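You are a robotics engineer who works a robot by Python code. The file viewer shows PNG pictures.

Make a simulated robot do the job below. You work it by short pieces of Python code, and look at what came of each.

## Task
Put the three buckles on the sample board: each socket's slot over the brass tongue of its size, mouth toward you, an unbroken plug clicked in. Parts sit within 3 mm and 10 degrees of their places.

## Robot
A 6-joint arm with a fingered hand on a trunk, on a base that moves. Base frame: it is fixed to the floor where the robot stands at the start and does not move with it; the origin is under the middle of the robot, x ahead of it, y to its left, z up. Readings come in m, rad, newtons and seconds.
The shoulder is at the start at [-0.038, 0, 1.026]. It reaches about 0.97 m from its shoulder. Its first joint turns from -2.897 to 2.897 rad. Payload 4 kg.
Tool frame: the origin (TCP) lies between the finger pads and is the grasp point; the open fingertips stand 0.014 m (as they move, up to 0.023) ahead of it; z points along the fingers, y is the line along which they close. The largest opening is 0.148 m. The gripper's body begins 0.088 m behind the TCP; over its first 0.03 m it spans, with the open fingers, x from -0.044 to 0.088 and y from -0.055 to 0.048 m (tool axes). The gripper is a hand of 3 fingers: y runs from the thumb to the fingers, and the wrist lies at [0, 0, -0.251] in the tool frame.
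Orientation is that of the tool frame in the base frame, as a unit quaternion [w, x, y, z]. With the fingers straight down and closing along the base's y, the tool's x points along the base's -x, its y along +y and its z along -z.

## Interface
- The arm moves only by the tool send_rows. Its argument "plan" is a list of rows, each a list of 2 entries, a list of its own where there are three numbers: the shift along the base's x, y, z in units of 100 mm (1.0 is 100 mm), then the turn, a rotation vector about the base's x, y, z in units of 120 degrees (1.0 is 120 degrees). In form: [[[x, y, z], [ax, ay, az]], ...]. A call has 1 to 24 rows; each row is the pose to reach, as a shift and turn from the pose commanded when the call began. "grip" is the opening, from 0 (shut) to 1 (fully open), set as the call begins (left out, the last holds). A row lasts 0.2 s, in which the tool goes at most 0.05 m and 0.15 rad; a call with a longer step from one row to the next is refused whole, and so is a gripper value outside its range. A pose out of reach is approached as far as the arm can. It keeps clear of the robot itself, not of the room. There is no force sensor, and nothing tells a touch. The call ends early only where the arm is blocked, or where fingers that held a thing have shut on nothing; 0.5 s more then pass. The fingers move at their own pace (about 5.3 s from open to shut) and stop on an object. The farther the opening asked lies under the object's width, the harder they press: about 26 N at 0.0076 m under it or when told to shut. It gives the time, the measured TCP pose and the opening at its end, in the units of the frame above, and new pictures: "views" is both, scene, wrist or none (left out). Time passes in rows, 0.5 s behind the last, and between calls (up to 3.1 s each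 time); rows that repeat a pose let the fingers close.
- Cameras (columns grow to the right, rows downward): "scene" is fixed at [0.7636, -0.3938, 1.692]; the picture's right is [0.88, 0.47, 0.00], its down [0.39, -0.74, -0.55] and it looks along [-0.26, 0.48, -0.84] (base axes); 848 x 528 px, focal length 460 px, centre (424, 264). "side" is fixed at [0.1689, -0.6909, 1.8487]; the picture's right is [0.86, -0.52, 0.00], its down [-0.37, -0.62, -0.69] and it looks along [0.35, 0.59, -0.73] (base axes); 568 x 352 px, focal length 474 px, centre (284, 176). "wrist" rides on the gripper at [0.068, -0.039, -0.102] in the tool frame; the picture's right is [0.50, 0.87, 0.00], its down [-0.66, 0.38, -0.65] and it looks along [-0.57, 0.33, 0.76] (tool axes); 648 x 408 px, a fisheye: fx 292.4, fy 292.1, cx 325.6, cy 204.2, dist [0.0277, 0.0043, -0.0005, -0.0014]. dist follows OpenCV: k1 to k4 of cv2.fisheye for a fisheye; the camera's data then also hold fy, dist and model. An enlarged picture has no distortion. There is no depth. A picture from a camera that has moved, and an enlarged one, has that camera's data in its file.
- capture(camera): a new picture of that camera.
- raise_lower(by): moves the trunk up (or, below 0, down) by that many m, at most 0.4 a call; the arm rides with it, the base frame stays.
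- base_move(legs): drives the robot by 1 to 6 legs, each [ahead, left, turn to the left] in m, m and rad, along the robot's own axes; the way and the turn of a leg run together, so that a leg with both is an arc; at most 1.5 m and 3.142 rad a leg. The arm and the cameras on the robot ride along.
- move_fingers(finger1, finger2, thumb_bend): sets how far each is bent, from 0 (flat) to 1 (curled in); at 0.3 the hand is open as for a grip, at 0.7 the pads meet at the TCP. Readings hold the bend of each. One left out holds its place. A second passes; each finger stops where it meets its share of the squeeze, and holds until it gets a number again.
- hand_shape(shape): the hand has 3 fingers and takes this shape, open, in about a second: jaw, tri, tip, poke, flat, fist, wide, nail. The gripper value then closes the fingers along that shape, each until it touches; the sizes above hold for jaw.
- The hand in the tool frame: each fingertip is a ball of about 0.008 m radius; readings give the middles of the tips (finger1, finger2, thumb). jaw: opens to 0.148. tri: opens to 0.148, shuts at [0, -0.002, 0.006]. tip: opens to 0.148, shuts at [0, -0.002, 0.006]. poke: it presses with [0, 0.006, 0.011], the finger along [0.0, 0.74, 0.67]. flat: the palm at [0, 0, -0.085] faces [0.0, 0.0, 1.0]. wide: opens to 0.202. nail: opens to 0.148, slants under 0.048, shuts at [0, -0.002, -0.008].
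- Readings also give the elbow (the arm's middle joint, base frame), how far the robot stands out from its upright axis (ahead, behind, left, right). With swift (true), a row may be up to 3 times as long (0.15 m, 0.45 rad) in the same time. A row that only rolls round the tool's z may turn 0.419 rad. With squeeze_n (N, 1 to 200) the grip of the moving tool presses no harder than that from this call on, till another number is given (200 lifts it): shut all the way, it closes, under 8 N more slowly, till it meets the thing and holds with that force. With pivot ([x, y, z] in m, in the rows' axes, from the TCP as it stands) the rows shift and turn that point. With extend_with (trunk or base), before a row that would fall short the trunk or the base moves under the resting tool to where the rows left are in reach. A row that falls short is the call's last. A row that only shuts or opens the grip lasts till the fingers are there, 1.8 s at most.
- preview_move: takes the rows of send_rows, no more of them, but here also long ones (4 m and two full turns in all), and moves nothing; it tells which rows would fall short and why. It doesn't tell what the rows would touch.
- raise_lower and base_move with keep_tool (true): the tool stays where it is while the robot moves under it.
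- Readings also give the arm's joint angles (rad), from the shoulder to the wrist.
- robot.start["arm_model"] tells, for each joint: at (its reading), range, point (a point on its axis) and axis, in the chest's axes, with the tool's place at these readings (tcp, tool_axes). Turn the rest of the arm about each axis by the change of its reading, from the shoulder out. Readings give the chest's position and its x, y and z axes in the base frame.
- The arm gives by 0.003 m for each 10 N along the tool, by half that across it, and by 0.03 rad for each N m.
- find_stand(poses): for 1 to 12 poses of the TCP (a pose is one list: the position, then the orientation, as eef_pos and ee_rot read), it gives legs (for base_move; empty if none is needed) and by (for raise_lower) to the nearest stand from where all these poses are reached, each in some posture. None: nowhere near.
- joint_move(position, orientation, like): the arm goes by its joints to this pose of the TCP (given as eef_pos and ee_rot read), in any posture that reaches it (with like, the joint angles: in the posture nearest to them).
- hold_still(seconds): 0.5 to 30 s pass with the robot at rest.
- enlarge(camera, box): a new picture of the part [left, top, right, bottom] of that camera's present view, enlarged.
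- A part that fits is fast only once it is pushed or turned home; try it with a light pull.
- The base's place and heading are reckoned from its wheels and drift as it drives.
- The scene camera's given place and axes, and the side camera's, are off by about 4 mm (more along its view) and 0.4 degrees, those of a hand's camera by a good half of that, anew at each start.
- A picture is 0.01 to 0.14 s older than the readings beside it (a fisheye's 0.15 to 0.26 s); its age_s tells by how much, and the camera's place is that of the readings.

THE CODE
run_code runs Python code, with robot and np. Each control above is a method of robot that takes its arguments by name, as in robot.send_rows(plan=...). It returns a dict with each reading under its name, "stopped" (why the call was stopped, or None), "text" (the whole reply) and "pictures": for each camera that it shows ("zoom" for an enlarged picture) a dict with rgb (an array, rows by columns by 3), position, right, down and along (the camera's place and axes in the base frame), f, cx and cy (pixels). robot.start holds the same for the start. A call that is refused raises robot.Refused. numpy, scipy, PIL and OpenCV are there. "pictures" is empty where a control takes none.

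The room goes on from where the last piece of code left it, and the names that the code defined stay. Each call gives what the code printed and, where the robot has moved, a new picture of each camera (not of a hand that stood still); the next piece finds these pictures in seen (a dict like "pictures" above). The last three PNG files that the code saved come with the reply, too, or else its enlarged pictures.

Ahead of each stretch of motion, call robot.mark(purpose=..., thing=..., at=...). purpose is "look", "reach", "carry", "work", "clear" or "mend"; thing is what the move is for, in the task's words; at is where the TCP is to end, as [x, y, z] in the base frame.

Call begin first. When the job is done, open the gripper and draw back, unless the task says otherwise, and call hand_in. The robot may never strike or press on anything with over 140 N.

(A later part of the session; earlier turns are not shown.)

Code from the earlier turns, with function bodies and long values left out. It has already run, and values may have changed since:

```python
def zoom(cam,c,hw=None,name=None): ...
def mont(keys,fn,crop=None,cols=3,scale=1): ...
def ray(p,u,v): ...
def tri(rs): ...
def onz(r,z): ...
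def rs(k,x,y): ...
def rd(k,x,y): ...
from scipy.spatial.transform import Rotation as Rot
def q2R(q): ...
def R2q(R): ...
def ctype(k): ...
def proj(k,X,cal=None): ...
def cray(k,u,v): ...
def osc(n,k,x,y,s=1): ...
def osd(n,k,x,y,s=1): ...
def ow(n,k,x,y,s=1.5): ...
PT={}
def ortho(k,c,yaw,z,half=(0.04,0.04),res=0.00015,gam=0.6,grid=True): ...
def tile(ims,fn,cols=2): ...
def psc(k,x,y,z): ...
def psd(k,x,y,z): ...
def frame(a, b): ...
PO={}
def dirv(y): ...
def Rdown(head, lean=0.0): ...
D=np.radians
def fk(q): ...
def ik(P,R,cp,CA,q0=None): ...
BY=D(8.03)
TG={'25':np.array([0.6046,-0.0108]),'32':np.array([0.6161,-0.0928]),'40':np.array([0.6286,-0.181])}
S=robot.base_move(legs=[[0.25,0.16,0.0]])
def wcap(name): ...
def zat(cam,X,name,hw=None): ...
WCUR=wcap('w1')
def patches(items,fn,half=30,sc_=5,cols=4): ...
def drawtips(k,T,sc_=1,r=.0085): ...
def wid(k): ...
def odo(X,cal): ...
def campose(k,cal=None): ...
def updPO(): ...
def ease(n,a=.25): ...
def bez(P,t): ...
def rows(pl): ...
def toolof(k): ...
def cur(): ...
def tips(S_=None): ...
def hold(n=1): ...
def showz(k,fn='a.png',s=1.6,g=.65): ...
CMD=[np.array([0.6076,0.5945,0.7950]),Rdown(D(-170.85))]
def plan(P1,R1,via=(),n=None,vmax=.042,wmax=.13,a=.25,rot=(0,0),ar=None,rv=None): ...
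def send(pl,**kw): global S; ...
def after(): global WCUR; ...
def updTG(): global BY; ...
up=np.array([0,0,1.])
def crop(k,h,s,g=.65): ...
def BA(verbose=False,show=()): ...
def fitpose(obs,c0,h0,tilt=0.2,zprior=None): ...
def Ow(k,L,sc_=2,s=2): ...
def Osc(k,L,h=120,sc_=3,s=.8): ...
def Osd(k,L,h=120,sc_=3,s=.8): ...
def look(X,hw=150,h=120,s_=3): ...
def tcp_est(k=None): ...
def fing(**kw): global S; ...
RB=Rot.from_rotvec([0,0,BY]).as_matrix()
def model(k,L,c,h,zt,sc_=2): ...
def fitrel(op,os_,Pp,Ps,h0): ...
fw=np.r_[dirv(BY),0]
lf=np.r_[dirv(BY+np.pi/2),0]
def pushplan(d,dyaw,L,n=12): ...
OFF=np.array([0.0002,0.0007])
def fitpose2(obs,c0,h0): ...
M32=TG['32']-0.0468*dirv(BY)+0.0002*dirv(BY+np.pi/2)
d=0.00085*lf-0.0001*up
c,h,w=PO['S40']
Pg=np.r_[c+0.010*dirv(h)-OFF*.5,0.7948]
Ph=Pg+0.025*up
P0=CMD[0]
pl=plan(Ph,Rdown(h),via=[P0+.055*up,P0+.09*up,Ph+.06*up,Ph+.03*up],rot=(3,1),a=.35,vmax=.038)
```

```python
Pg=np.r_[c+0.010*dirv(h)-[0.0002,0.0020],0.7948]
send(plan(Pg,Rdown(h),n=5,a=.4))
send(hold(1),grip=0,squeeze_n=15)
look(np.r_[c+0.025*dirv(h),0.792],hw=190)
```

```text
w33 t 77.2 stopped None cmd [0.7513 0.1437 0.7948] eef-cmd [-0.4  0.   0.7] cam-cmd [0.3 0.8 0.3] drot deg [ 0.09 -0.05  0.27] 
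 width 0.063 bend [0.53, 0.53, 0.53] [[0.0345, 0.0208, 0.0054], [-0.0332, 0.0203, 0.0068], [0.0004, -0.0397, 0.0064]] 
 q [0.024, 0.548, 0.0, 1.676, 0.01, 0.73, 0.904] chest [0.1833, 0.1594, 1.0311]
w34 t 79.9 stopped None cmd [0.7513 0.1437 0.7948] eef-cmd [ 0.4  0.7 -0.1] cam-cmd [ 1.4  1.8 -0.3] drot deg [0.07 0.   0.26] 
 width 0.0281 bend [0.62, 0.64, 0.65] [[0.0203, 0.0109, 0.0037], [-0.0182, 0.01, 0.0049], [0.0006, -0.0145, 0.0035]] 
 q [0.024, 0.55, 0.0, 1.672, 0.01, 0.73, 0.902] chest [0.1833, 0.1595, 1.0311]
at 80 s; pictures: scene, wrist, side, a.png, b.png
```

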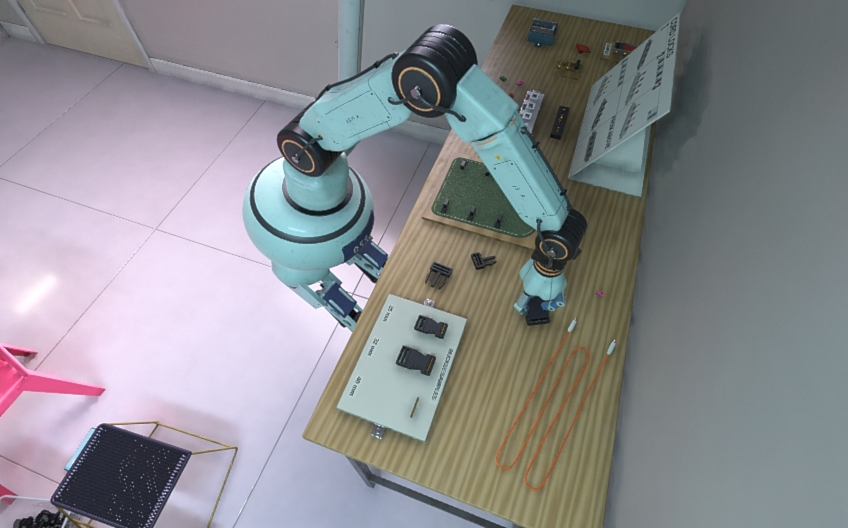

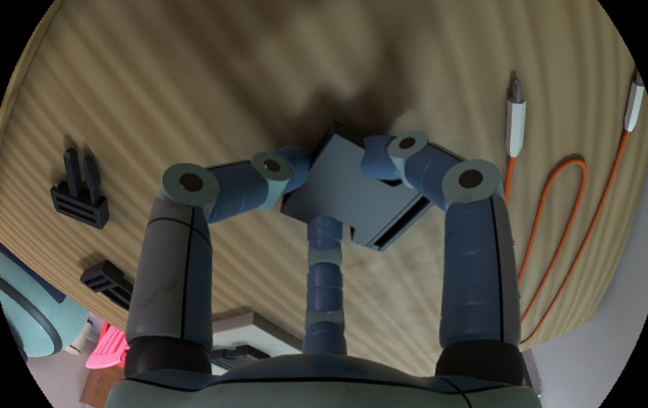

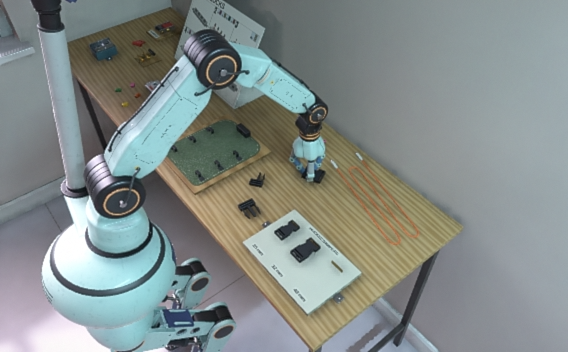

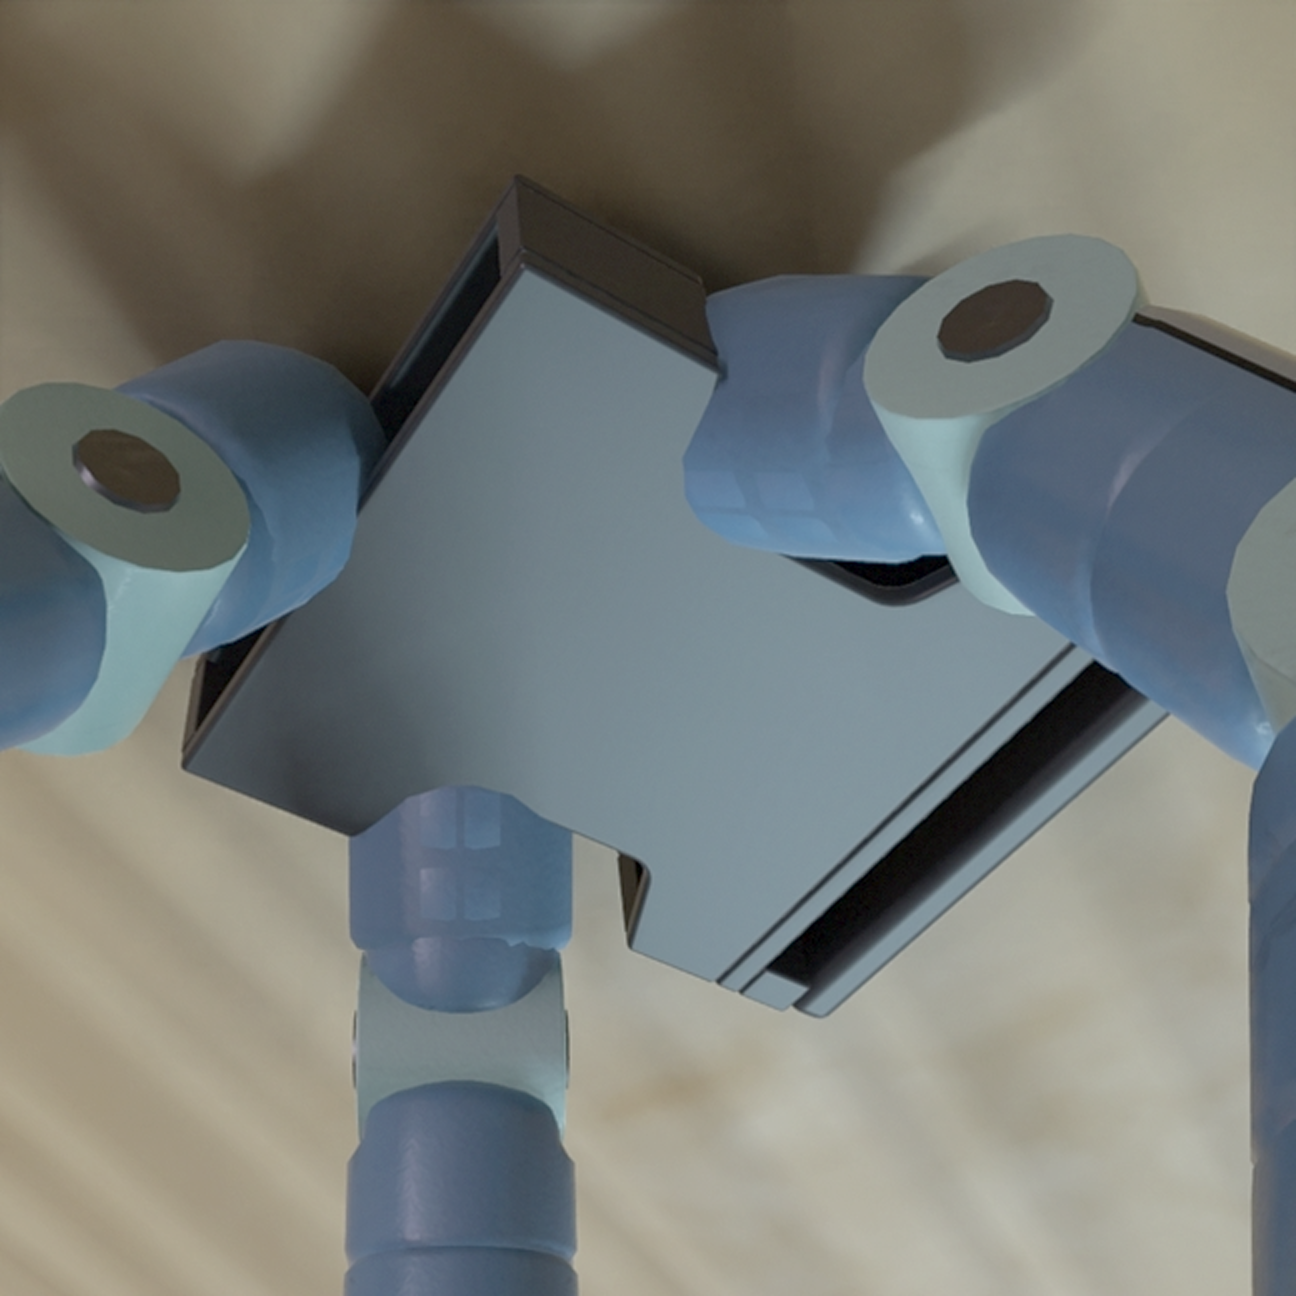

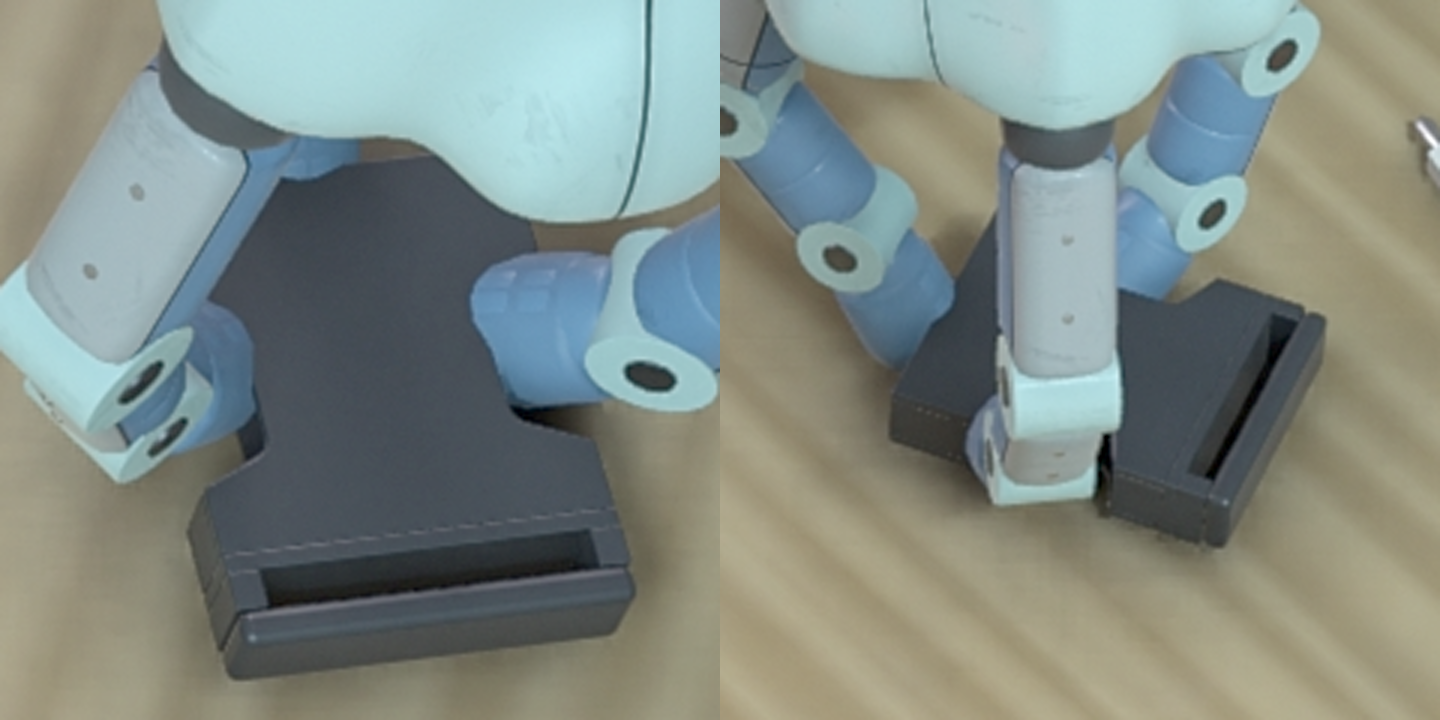

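```python
MS40=model('w32z',[(511,294,0),(220,776,0),(372,844,0),(626,958,0),(705,992,0),(727,1002,0),(790,995,0)],c,h,0.7914);print(np.round(MS40,1))
obs=Ow('w34z',zip(MS40,[(523,263),(183,768),(353,836),(632,950),(718,982),(741,992),(809,987)]),s=1)
Po,Ro=fitpose(obs,np.r_[c,0.794],h)
P,R=tcp_est();pin=R.T@(Po-P);Rin=R.T@Ro;print('in tool',pin*1e3,np.degrees(Rot.from_matrix(Rdown(0)@Rin).as_euler('ZYX')))
print('tips in part frame',(tips()-Po)@Ro*1e3)
```

```text
[[ -0.6  24.3   0. ]
 [ -0.  -24.3   0. ]
 [ 14.7 -24.2   0. ]
 [ 41.5 -24.1   0. ]
 [ 50.3 -23.9   0. ]
 [ 52.8 -23.9   0. ]
 [ 57.4 -20.1   0. ]]
pose [0.7468 0.1543 0.7964] yaw,pitch,roll [-55.3659   1.3422   0.028 ] sd [0.0002 0.0004 0.0006 0.0022 0.0049 0.0095] 
 res [-0.   0.  -0.1 -0.2  0.1  0.2 -0.  -0.2 -0.4  0.4 -0.1  0.3  0.4 -0.6
  0.1  0. ]
in tool [  0.4976 -10.5239  -1.8836] [-1.5174  1.283  -0.0084]
tips in part frame [[ 21.0118  20.3636  -5.1114]
 [ 21.1585 -18.1466  -6.3141]
 [ -3.8559  -0.0021  -5.4713]]
at 80 s; pictures: none, as the robot has not moved
```

```python
R1=Rdown(BY+D(1.0));sl=R1@(pin+Rin@[.0551,0,0])
P1=np.r_[TG['40']-sl[:2]-0.0006*dirv(BY),0.824];P0=CMD[0]
pl=plan(P1,R1,via=[P0+.06*up,P0+.10*up,P1+.07*up,P1+.035*up],ar=.25,rot=(3,2),a=.33,vmax=.038)
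print(np.round([np.r_[P0+d,r[2]] for d,r in pl],3))
robot.mark(purpose='carry',thing='40 mm socket',at=[float(P1[0]),float(P1[1]),0.807])
send(pl)
look(CMD[0]+np.r_[0.02*dirv(BY),-0.002],hw=190)
```

```text
[[ 0.751  0.144  0.798  0.   ]
 [ 0.751  0.143  0.807  0.   ]
 [ 0.75   0.141  0.822  0.   ]
 [ 0.745  0.131  0.84   0.017]
 [ 0.734  0.11   0.854  0.069]
 [ 0.72   0.082  0.865  0.155]
 [ 0.704  0.05   0.871  0.267]
 [ 0.688  0.018  0.875  0.38 ]
 [ 0.672 -0.014  0.877  0.492]
 [ 0.656 -0.046  0.877  0.604]
 [ 0.64  -0.078  0.876  0.716]
 [ 0.623 -0.11   0.873  0.828]
 [ 0.609 -0.14   0.867  0.94 ]
 [ 0.597 -0.163  0.859  1.027]
 [ 0.589 -0.18   0.849  1.078]
 [ 0.585 -0.187  0.836  1.096]
 [ 0.584 -0.188  0.827  1.096]
 [ 0.584 -0.188  0.824  1.096]]
w35 t 83.8 stopped None cmd [ 0.5844 -0.1878  0.824 ] eef-cmd [-0.7  0.4  0.6] cam-cmd [-1.2  0.8 -0.3] drot deg [ 0.11  0.19 -0.03] 
 width 0.0281 bend [0.62, 0.63, 0.65] [[0.0196, 0.0122, 0.0043], [-0.0182, 0.01, 0.0049], [0.0006, -0.0145, 0.0035]] 
 q [0.766, 0.489, 0.0, 1.784, 0.188, 0.745, -1.054] chest [0.1833, 0.1594, 1.0311]
at 84 s; pictures: scene, wrist, side, a.png, b.png
```

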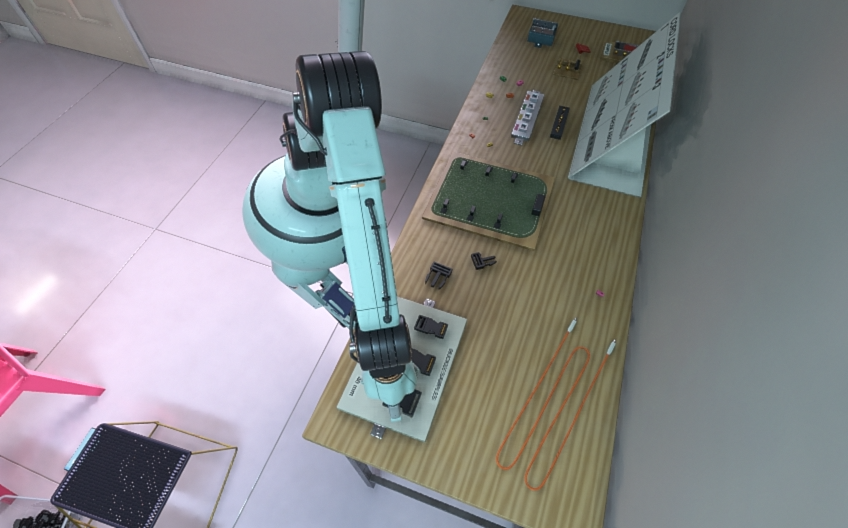

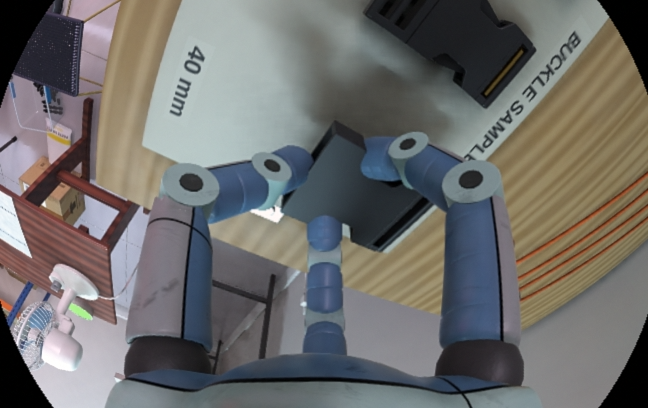

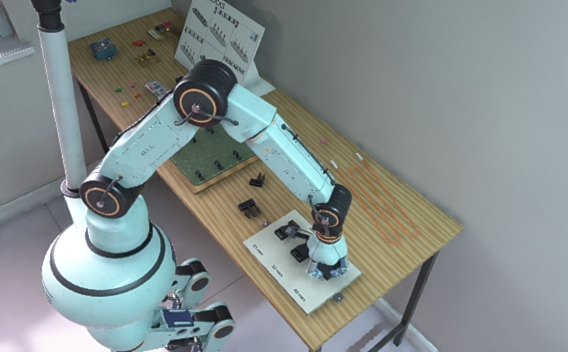

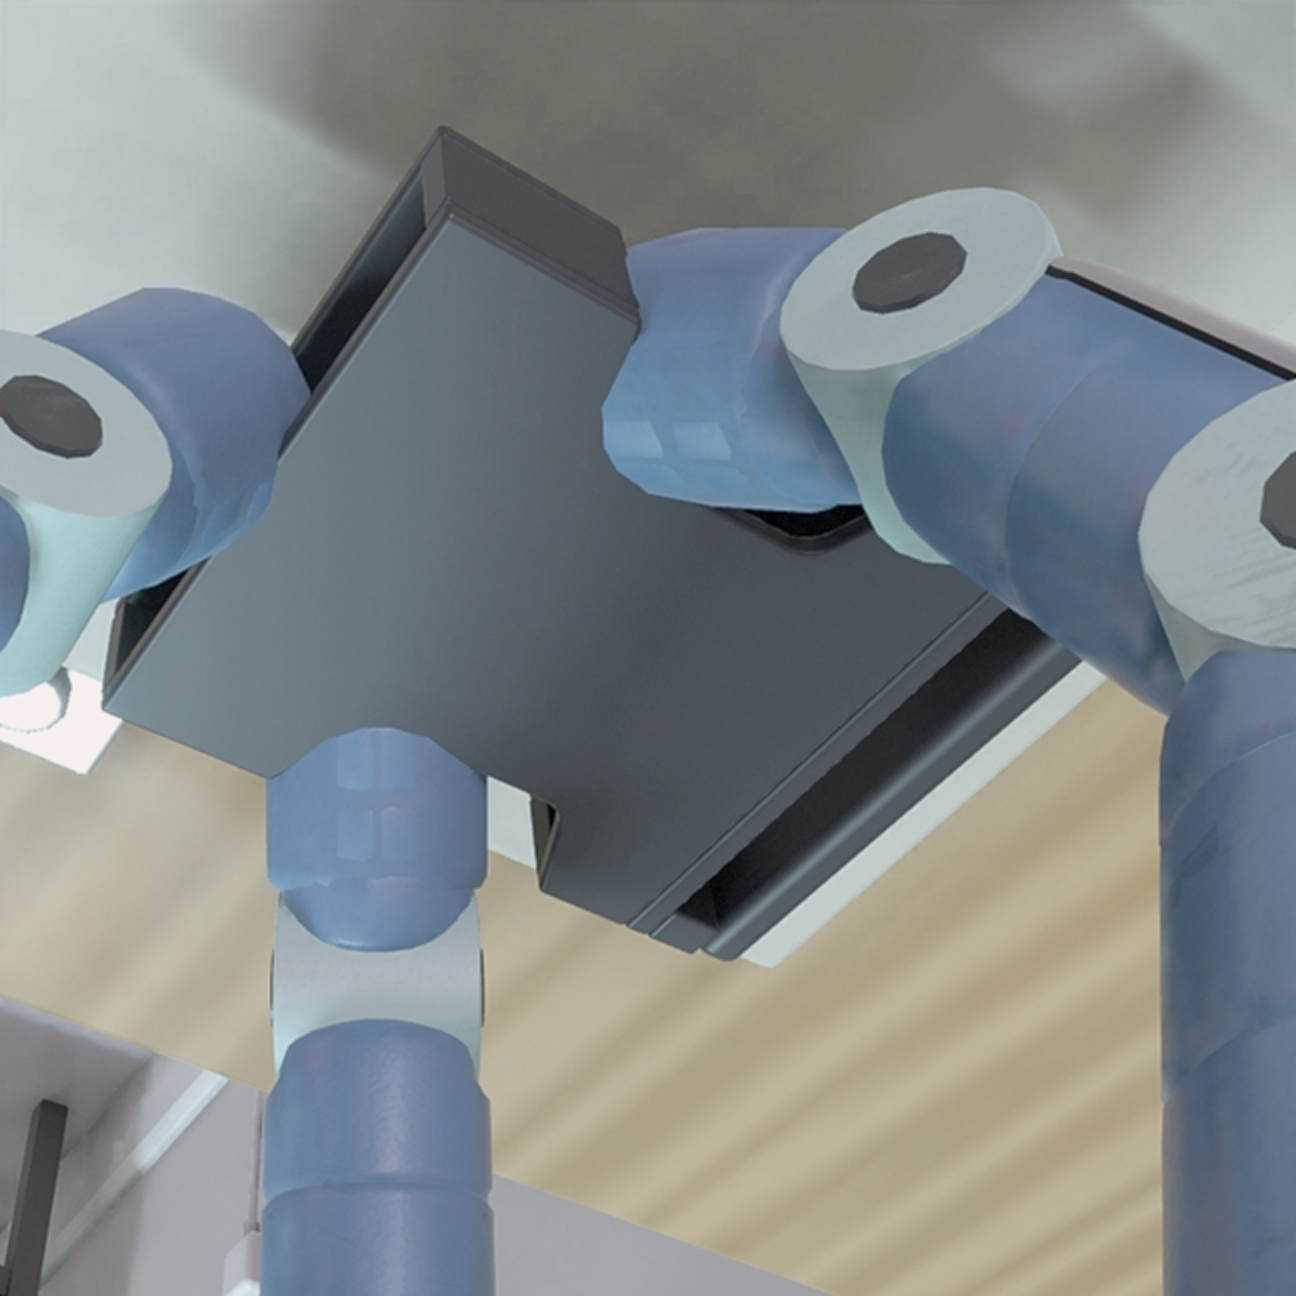

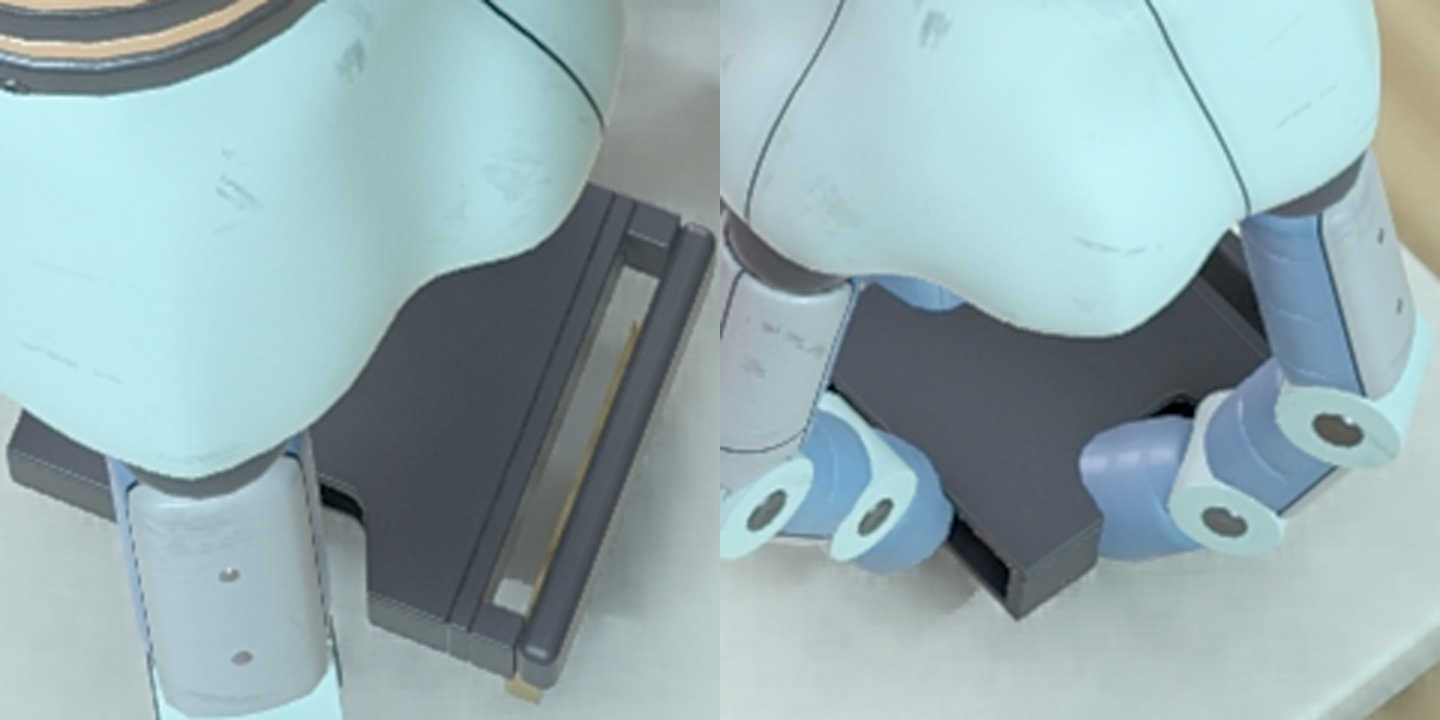

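```python
obs=Ow('w35z',[((0,24.2,0),(448,214)),((0,-24.2,0),(102,708)),((14.9,-24.2,0),(270,779)),((41.4,-24.2,0),(543,891)),((50.2,-24.2,0),(627,924)),((52.7,-24.2,0),(650,934)),((57.5,-20.3,0),(719,929)),((0,24.2,-11.4),(442,125))])
obs+=Osc('scH35',[((0,-24.2,0),(8,446)),((0,-24.2,-11.4),(10,478)),((52.7,20.3,0),(626,230)),((57.5,20.3,0),(668,244)),((52.7,-20.3,0),(483,601)),((57.5,-20.3,0),(526,616)),((41.4,-24.2,0),(369,591)),((57.5,24.2,0),(681,215))])
obs+=Osd('sdH35',[((0,-24.2,0),(1021,572)),((0,-24.2,-11.4),(1018,619))])
Po,Ro=fitpose2(obs,CMD[0]-[.01,0,0],BY)
for z in [0,-.0114]: print('slot rel tongue top',RB.T@(Po+Ro@[.0551,0,z]-np.r_[TG['40'],PT['Tn40'][2]])*1e3)
```

```text
pose [ 0.5731 -0.1874  0.8268] yaw,pitch,roll [6.8682 1.3779 1.073 ] w [ 0.0008 -0.0002 -0.0001  0.0004 -0.0013  0.0009] sd [0.0001 0.0002 0.0005 0.0024 0.0068 0.0097] 
 res [ 0.   0.1 -0.6 -0.6  0.  -0.6  0.2 -0.2  0.   0.2  0.1  0.1  0.8 -0.2
 -0.1  1.2 -1.6  0.6  0.3 -0.9 -0.1  1.1 -0.1  2.   0.6 -2.2  0.5 -1.4
  0.2  0.3 -0.  -0.1  1.1  0.8 -0.8 -0.6  1.  -0.2 -0.1  0.1 -0.4  0.3]
slot rel tongue top [-1.1942  1.2746 21.268 ]
slot rel tongue top [-1.4654  1.4918  9.8733]
at 84 s; pictures: none, as the robot has not moved
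```

```python
d=0.0013*fw-0.0019*lf;P0=CMD[0];P1=P0+d;P1[2]=0.8072
send(plan(P1,Rdown(BY+D(1.7)),via=[P0+d-.001*up,P0+d-.002*up],n=8,a=.4,rot=(0,4)))
look(CMD[0]+np.r_[0.02*dirv(BY),-0.002],hw=190)
```

```text
w36 t 85.6 stopped None cmd [ 0.5859 -0.1895  0.8072] eef-cmd [0.2 0.9 0.3] cam-cmd [-1.1  1.8  0.3] drot deg [0.04 0.35 0.39] 
 width 0.0281 bend [0.62, 0.64, 0.65] [[0.0196, 0.0122, 0.0043], [-0.0182, 0.01, 0.0049], [0.0006, -0.0145, 0.0035]] 
 q [0.763, 0.525, 0.0, 1.778, 0.194, 0.714, -1.075] chest [0.1833, 0.1594, 1.0311]
at 86 s; pictures: scene, wrist, side, a.png, b.png
```

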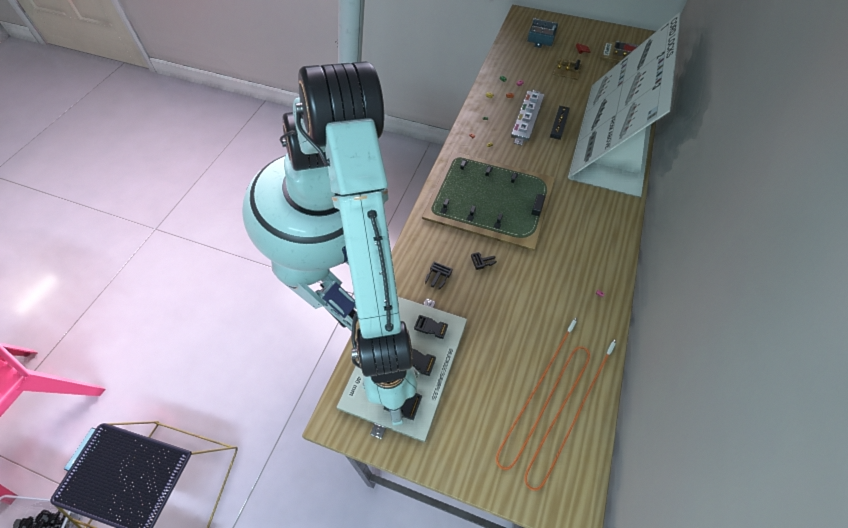

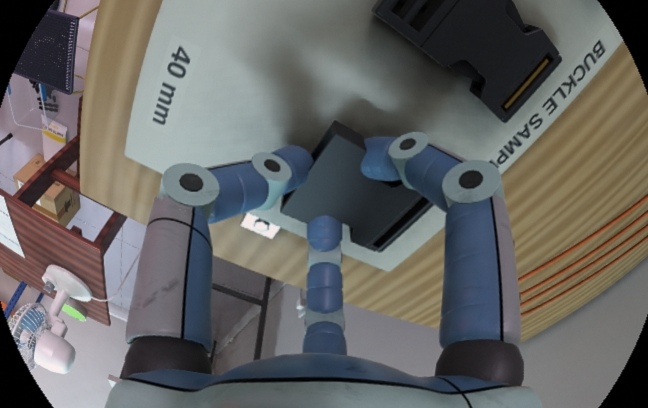

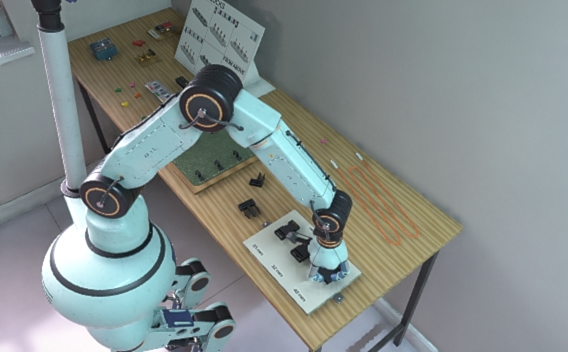

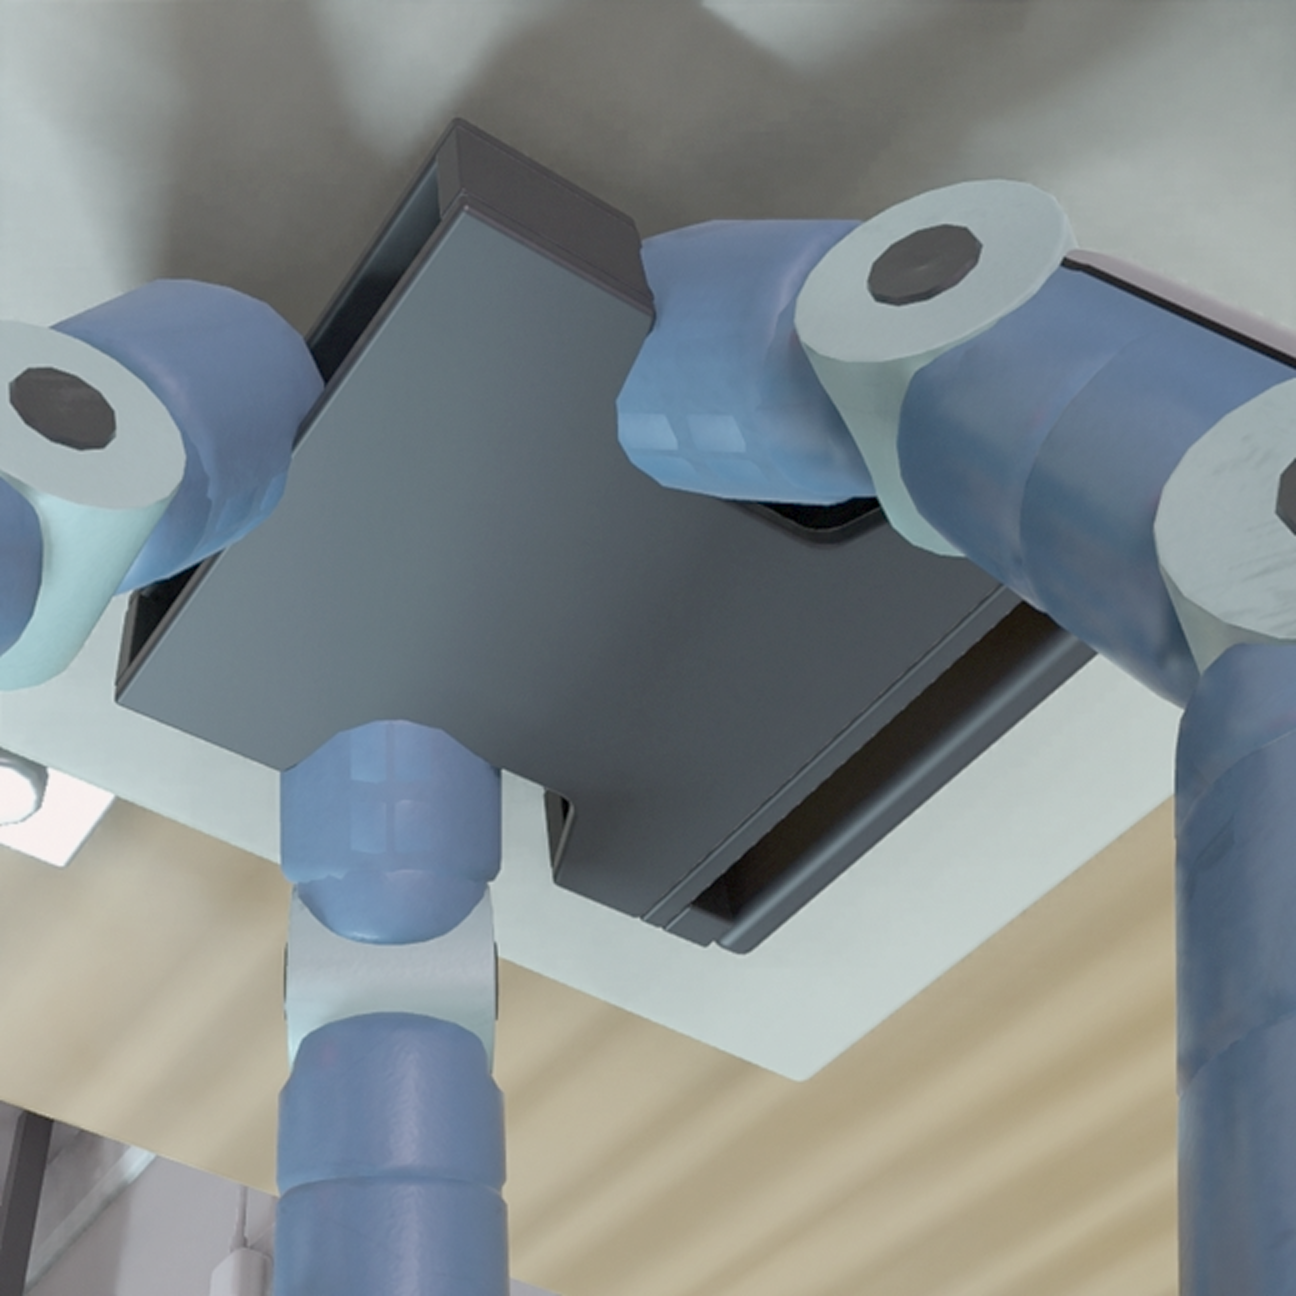

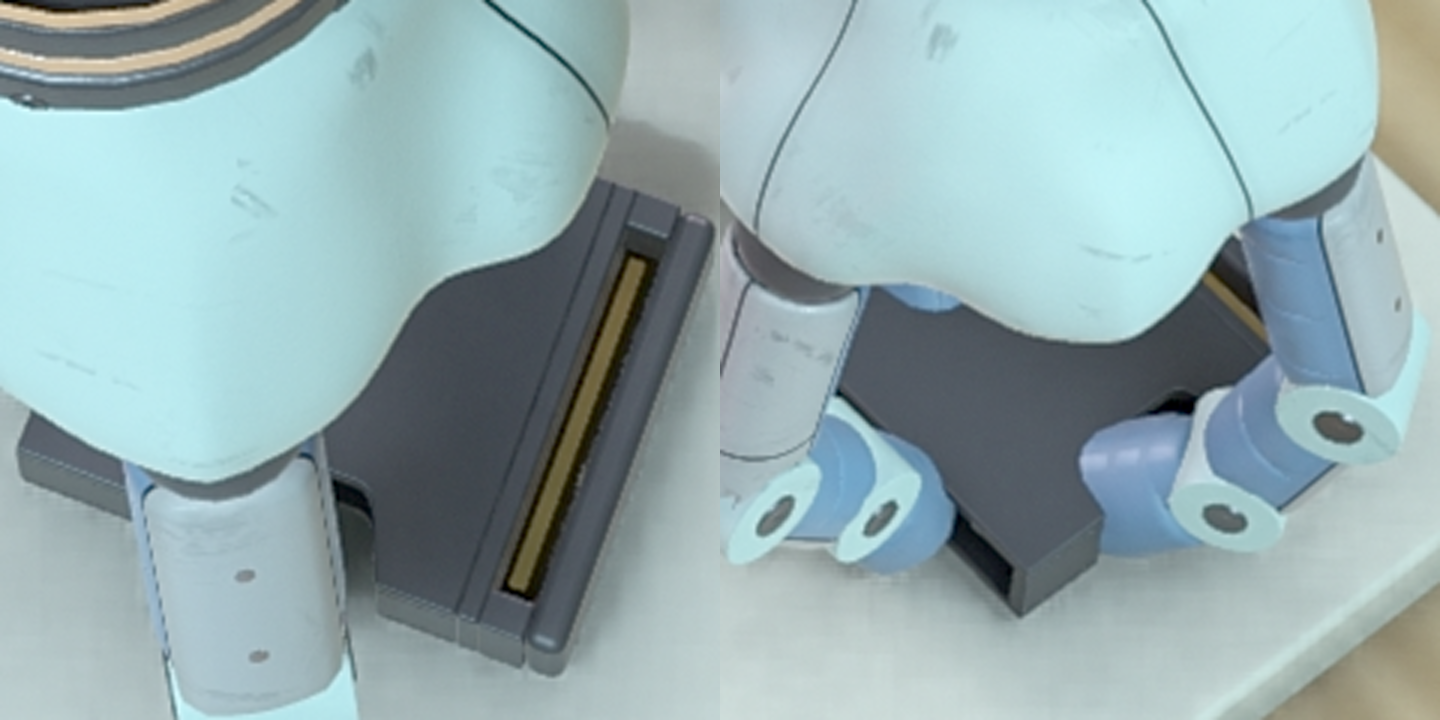

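```python
c,h,w=PO['P40'];print(c,np.degrees(h),w);zt=0.7914
Pg=np.r_[c-0.0273*dirv(h)-[0,0.001],0.7956];Ph=Pg+0.025*up;P0=CMD[0]
pl=plan(Ph,Rdown(h),via=[P0+.06*up,P0+.10*up,Ph+.06*up,Ph+.03*up],rot=(3,1),a=.33,ar=.18,vmax=.038)
print(np.round([np.r_[P0+d,r[2]] for d,r in pl],3));t=robot.preview_move(plan=rows(pl))['text'];print(t)
assert 'every row' in t
robot.mark(purpose='clear',thing='40 mm socket',at=[float(x) for x in CMD[0]])
send(hold(1),grip=0.445,squeeze_n=26)
assert S['width']>0.055
robot.mark(purpose='reach',thing='40 mm plug',at=[float(x) for x in Pg])
send(pl)
look(np.r_[c+.006*dirv(h),0.79],hw=180)
zat('scene',np.r_[TG['40']-.02*dirv(BY),.80],'scK40');zat('side',np.r_[TG['40']-.02*dirv(BY),.80],'sdK40')
tile([ortho(k,c+0.01*dirv(h),h,zt,(.038,.028),.00011) for k in [WCUR+'z','scP40']]+[ortho(k,TG['40']-.025*dirv(BY),BY,0.8052,(.038,.028),.00011) for k in ['scK40','sdK40']],'c.png')
```

```text
[0.5313 0.1222] -88.52521101070604 0.0480689987354948
[[ 0.586 -0.189  0.809 -0.   ]
 [ 0.586 -0.189  0.815 -0.   ]
 [ 0.586 -0.189  0.826 -0.   ]
 [ 0.585 -0.185  0.84  -0.02 ]
 [ 0.583 -0.173  0.854 -0.08 ]
 [ 0.58  -0.153  0.865 -0.18 ]
 [ 0.576 -0.128  0.872 -0.303]
 [ 0.571 -0.1    0.876 -0.425]
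 [ 0.567 -0.072  0.878 -0.548]
 [ 0.562 -0.043  0.879 -0.67 ]
 [ 0.557 -0.015  0.878 -0.793]
 [ 0.553  0.013  0.876 -0.915]
 [ 0.548  0.041  0.873 -1.038]
 [ 0.544  0.069  0.868 -1.161]
 [ 0.539  0.095  0.862 -1.283]
 [ 0.536  0.116  0.855 -1.406]
 [ 0.533  0.133  0.848 -1.528]
 [ 0.531  0.144  0.838 -1.628]
 [ 0.531  0.148  0.829 -1.688]
 [ 0.531  0.149  0.823 -1.708]
 [ 0.531  0.149  0.821 -1.708]]
every row is in reach
fingertips at the last pose, as now bent (base frame): [[0.551, 0.137, 0.817], [0.513, 0.138, 0.816], [0.53, 0.164, 0.817]]
w37 t 87.9 stopped None cmd [ 0.5859 -0.1895  0.8072] eef-cmd [0.2 0.2 1.7] cam-cmd [-0.2  0.2  0.8] drot deg [-0.11  0.06  0.36] 
 width 0.064 bend [0.53, 0.54, 0.52] [[0.0338, 0.0187, 0.0069], [-0.0327, 0.0191, 0.0061], [0.0003, -0.0403, 0.0061]] 
 q [0.763, 0.522, 0.0, 1.782, 0.197, 0.71, -1.079] chest [0.1828, 0.1598, 1.0311]
w38 t 92.4 stopped None cmd [0.5306 0.1485 0.8206] eef-cmd [-0.5 -0.   0.1] cam-cmd [ 0.4 -0.3  1.1] drot deg [-0.07 -0.04  0.3 ] 
 width 0.0668 bend [0.52, 0.52, 0.52] [[0.0362, 0.0208, 0.0064], [-0.0363, 0.0214, 0.0065], [0.0006, -0.0411, 0.0062]] 
 q [0.03, 0.108, 0.0, 2.435, 0.01, 0.408, 1.497] chest [0.1834, 0.1595, 1.0311]
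at 92 s; pictures: scene, wrist, side, a.png, b.png, c.png
```

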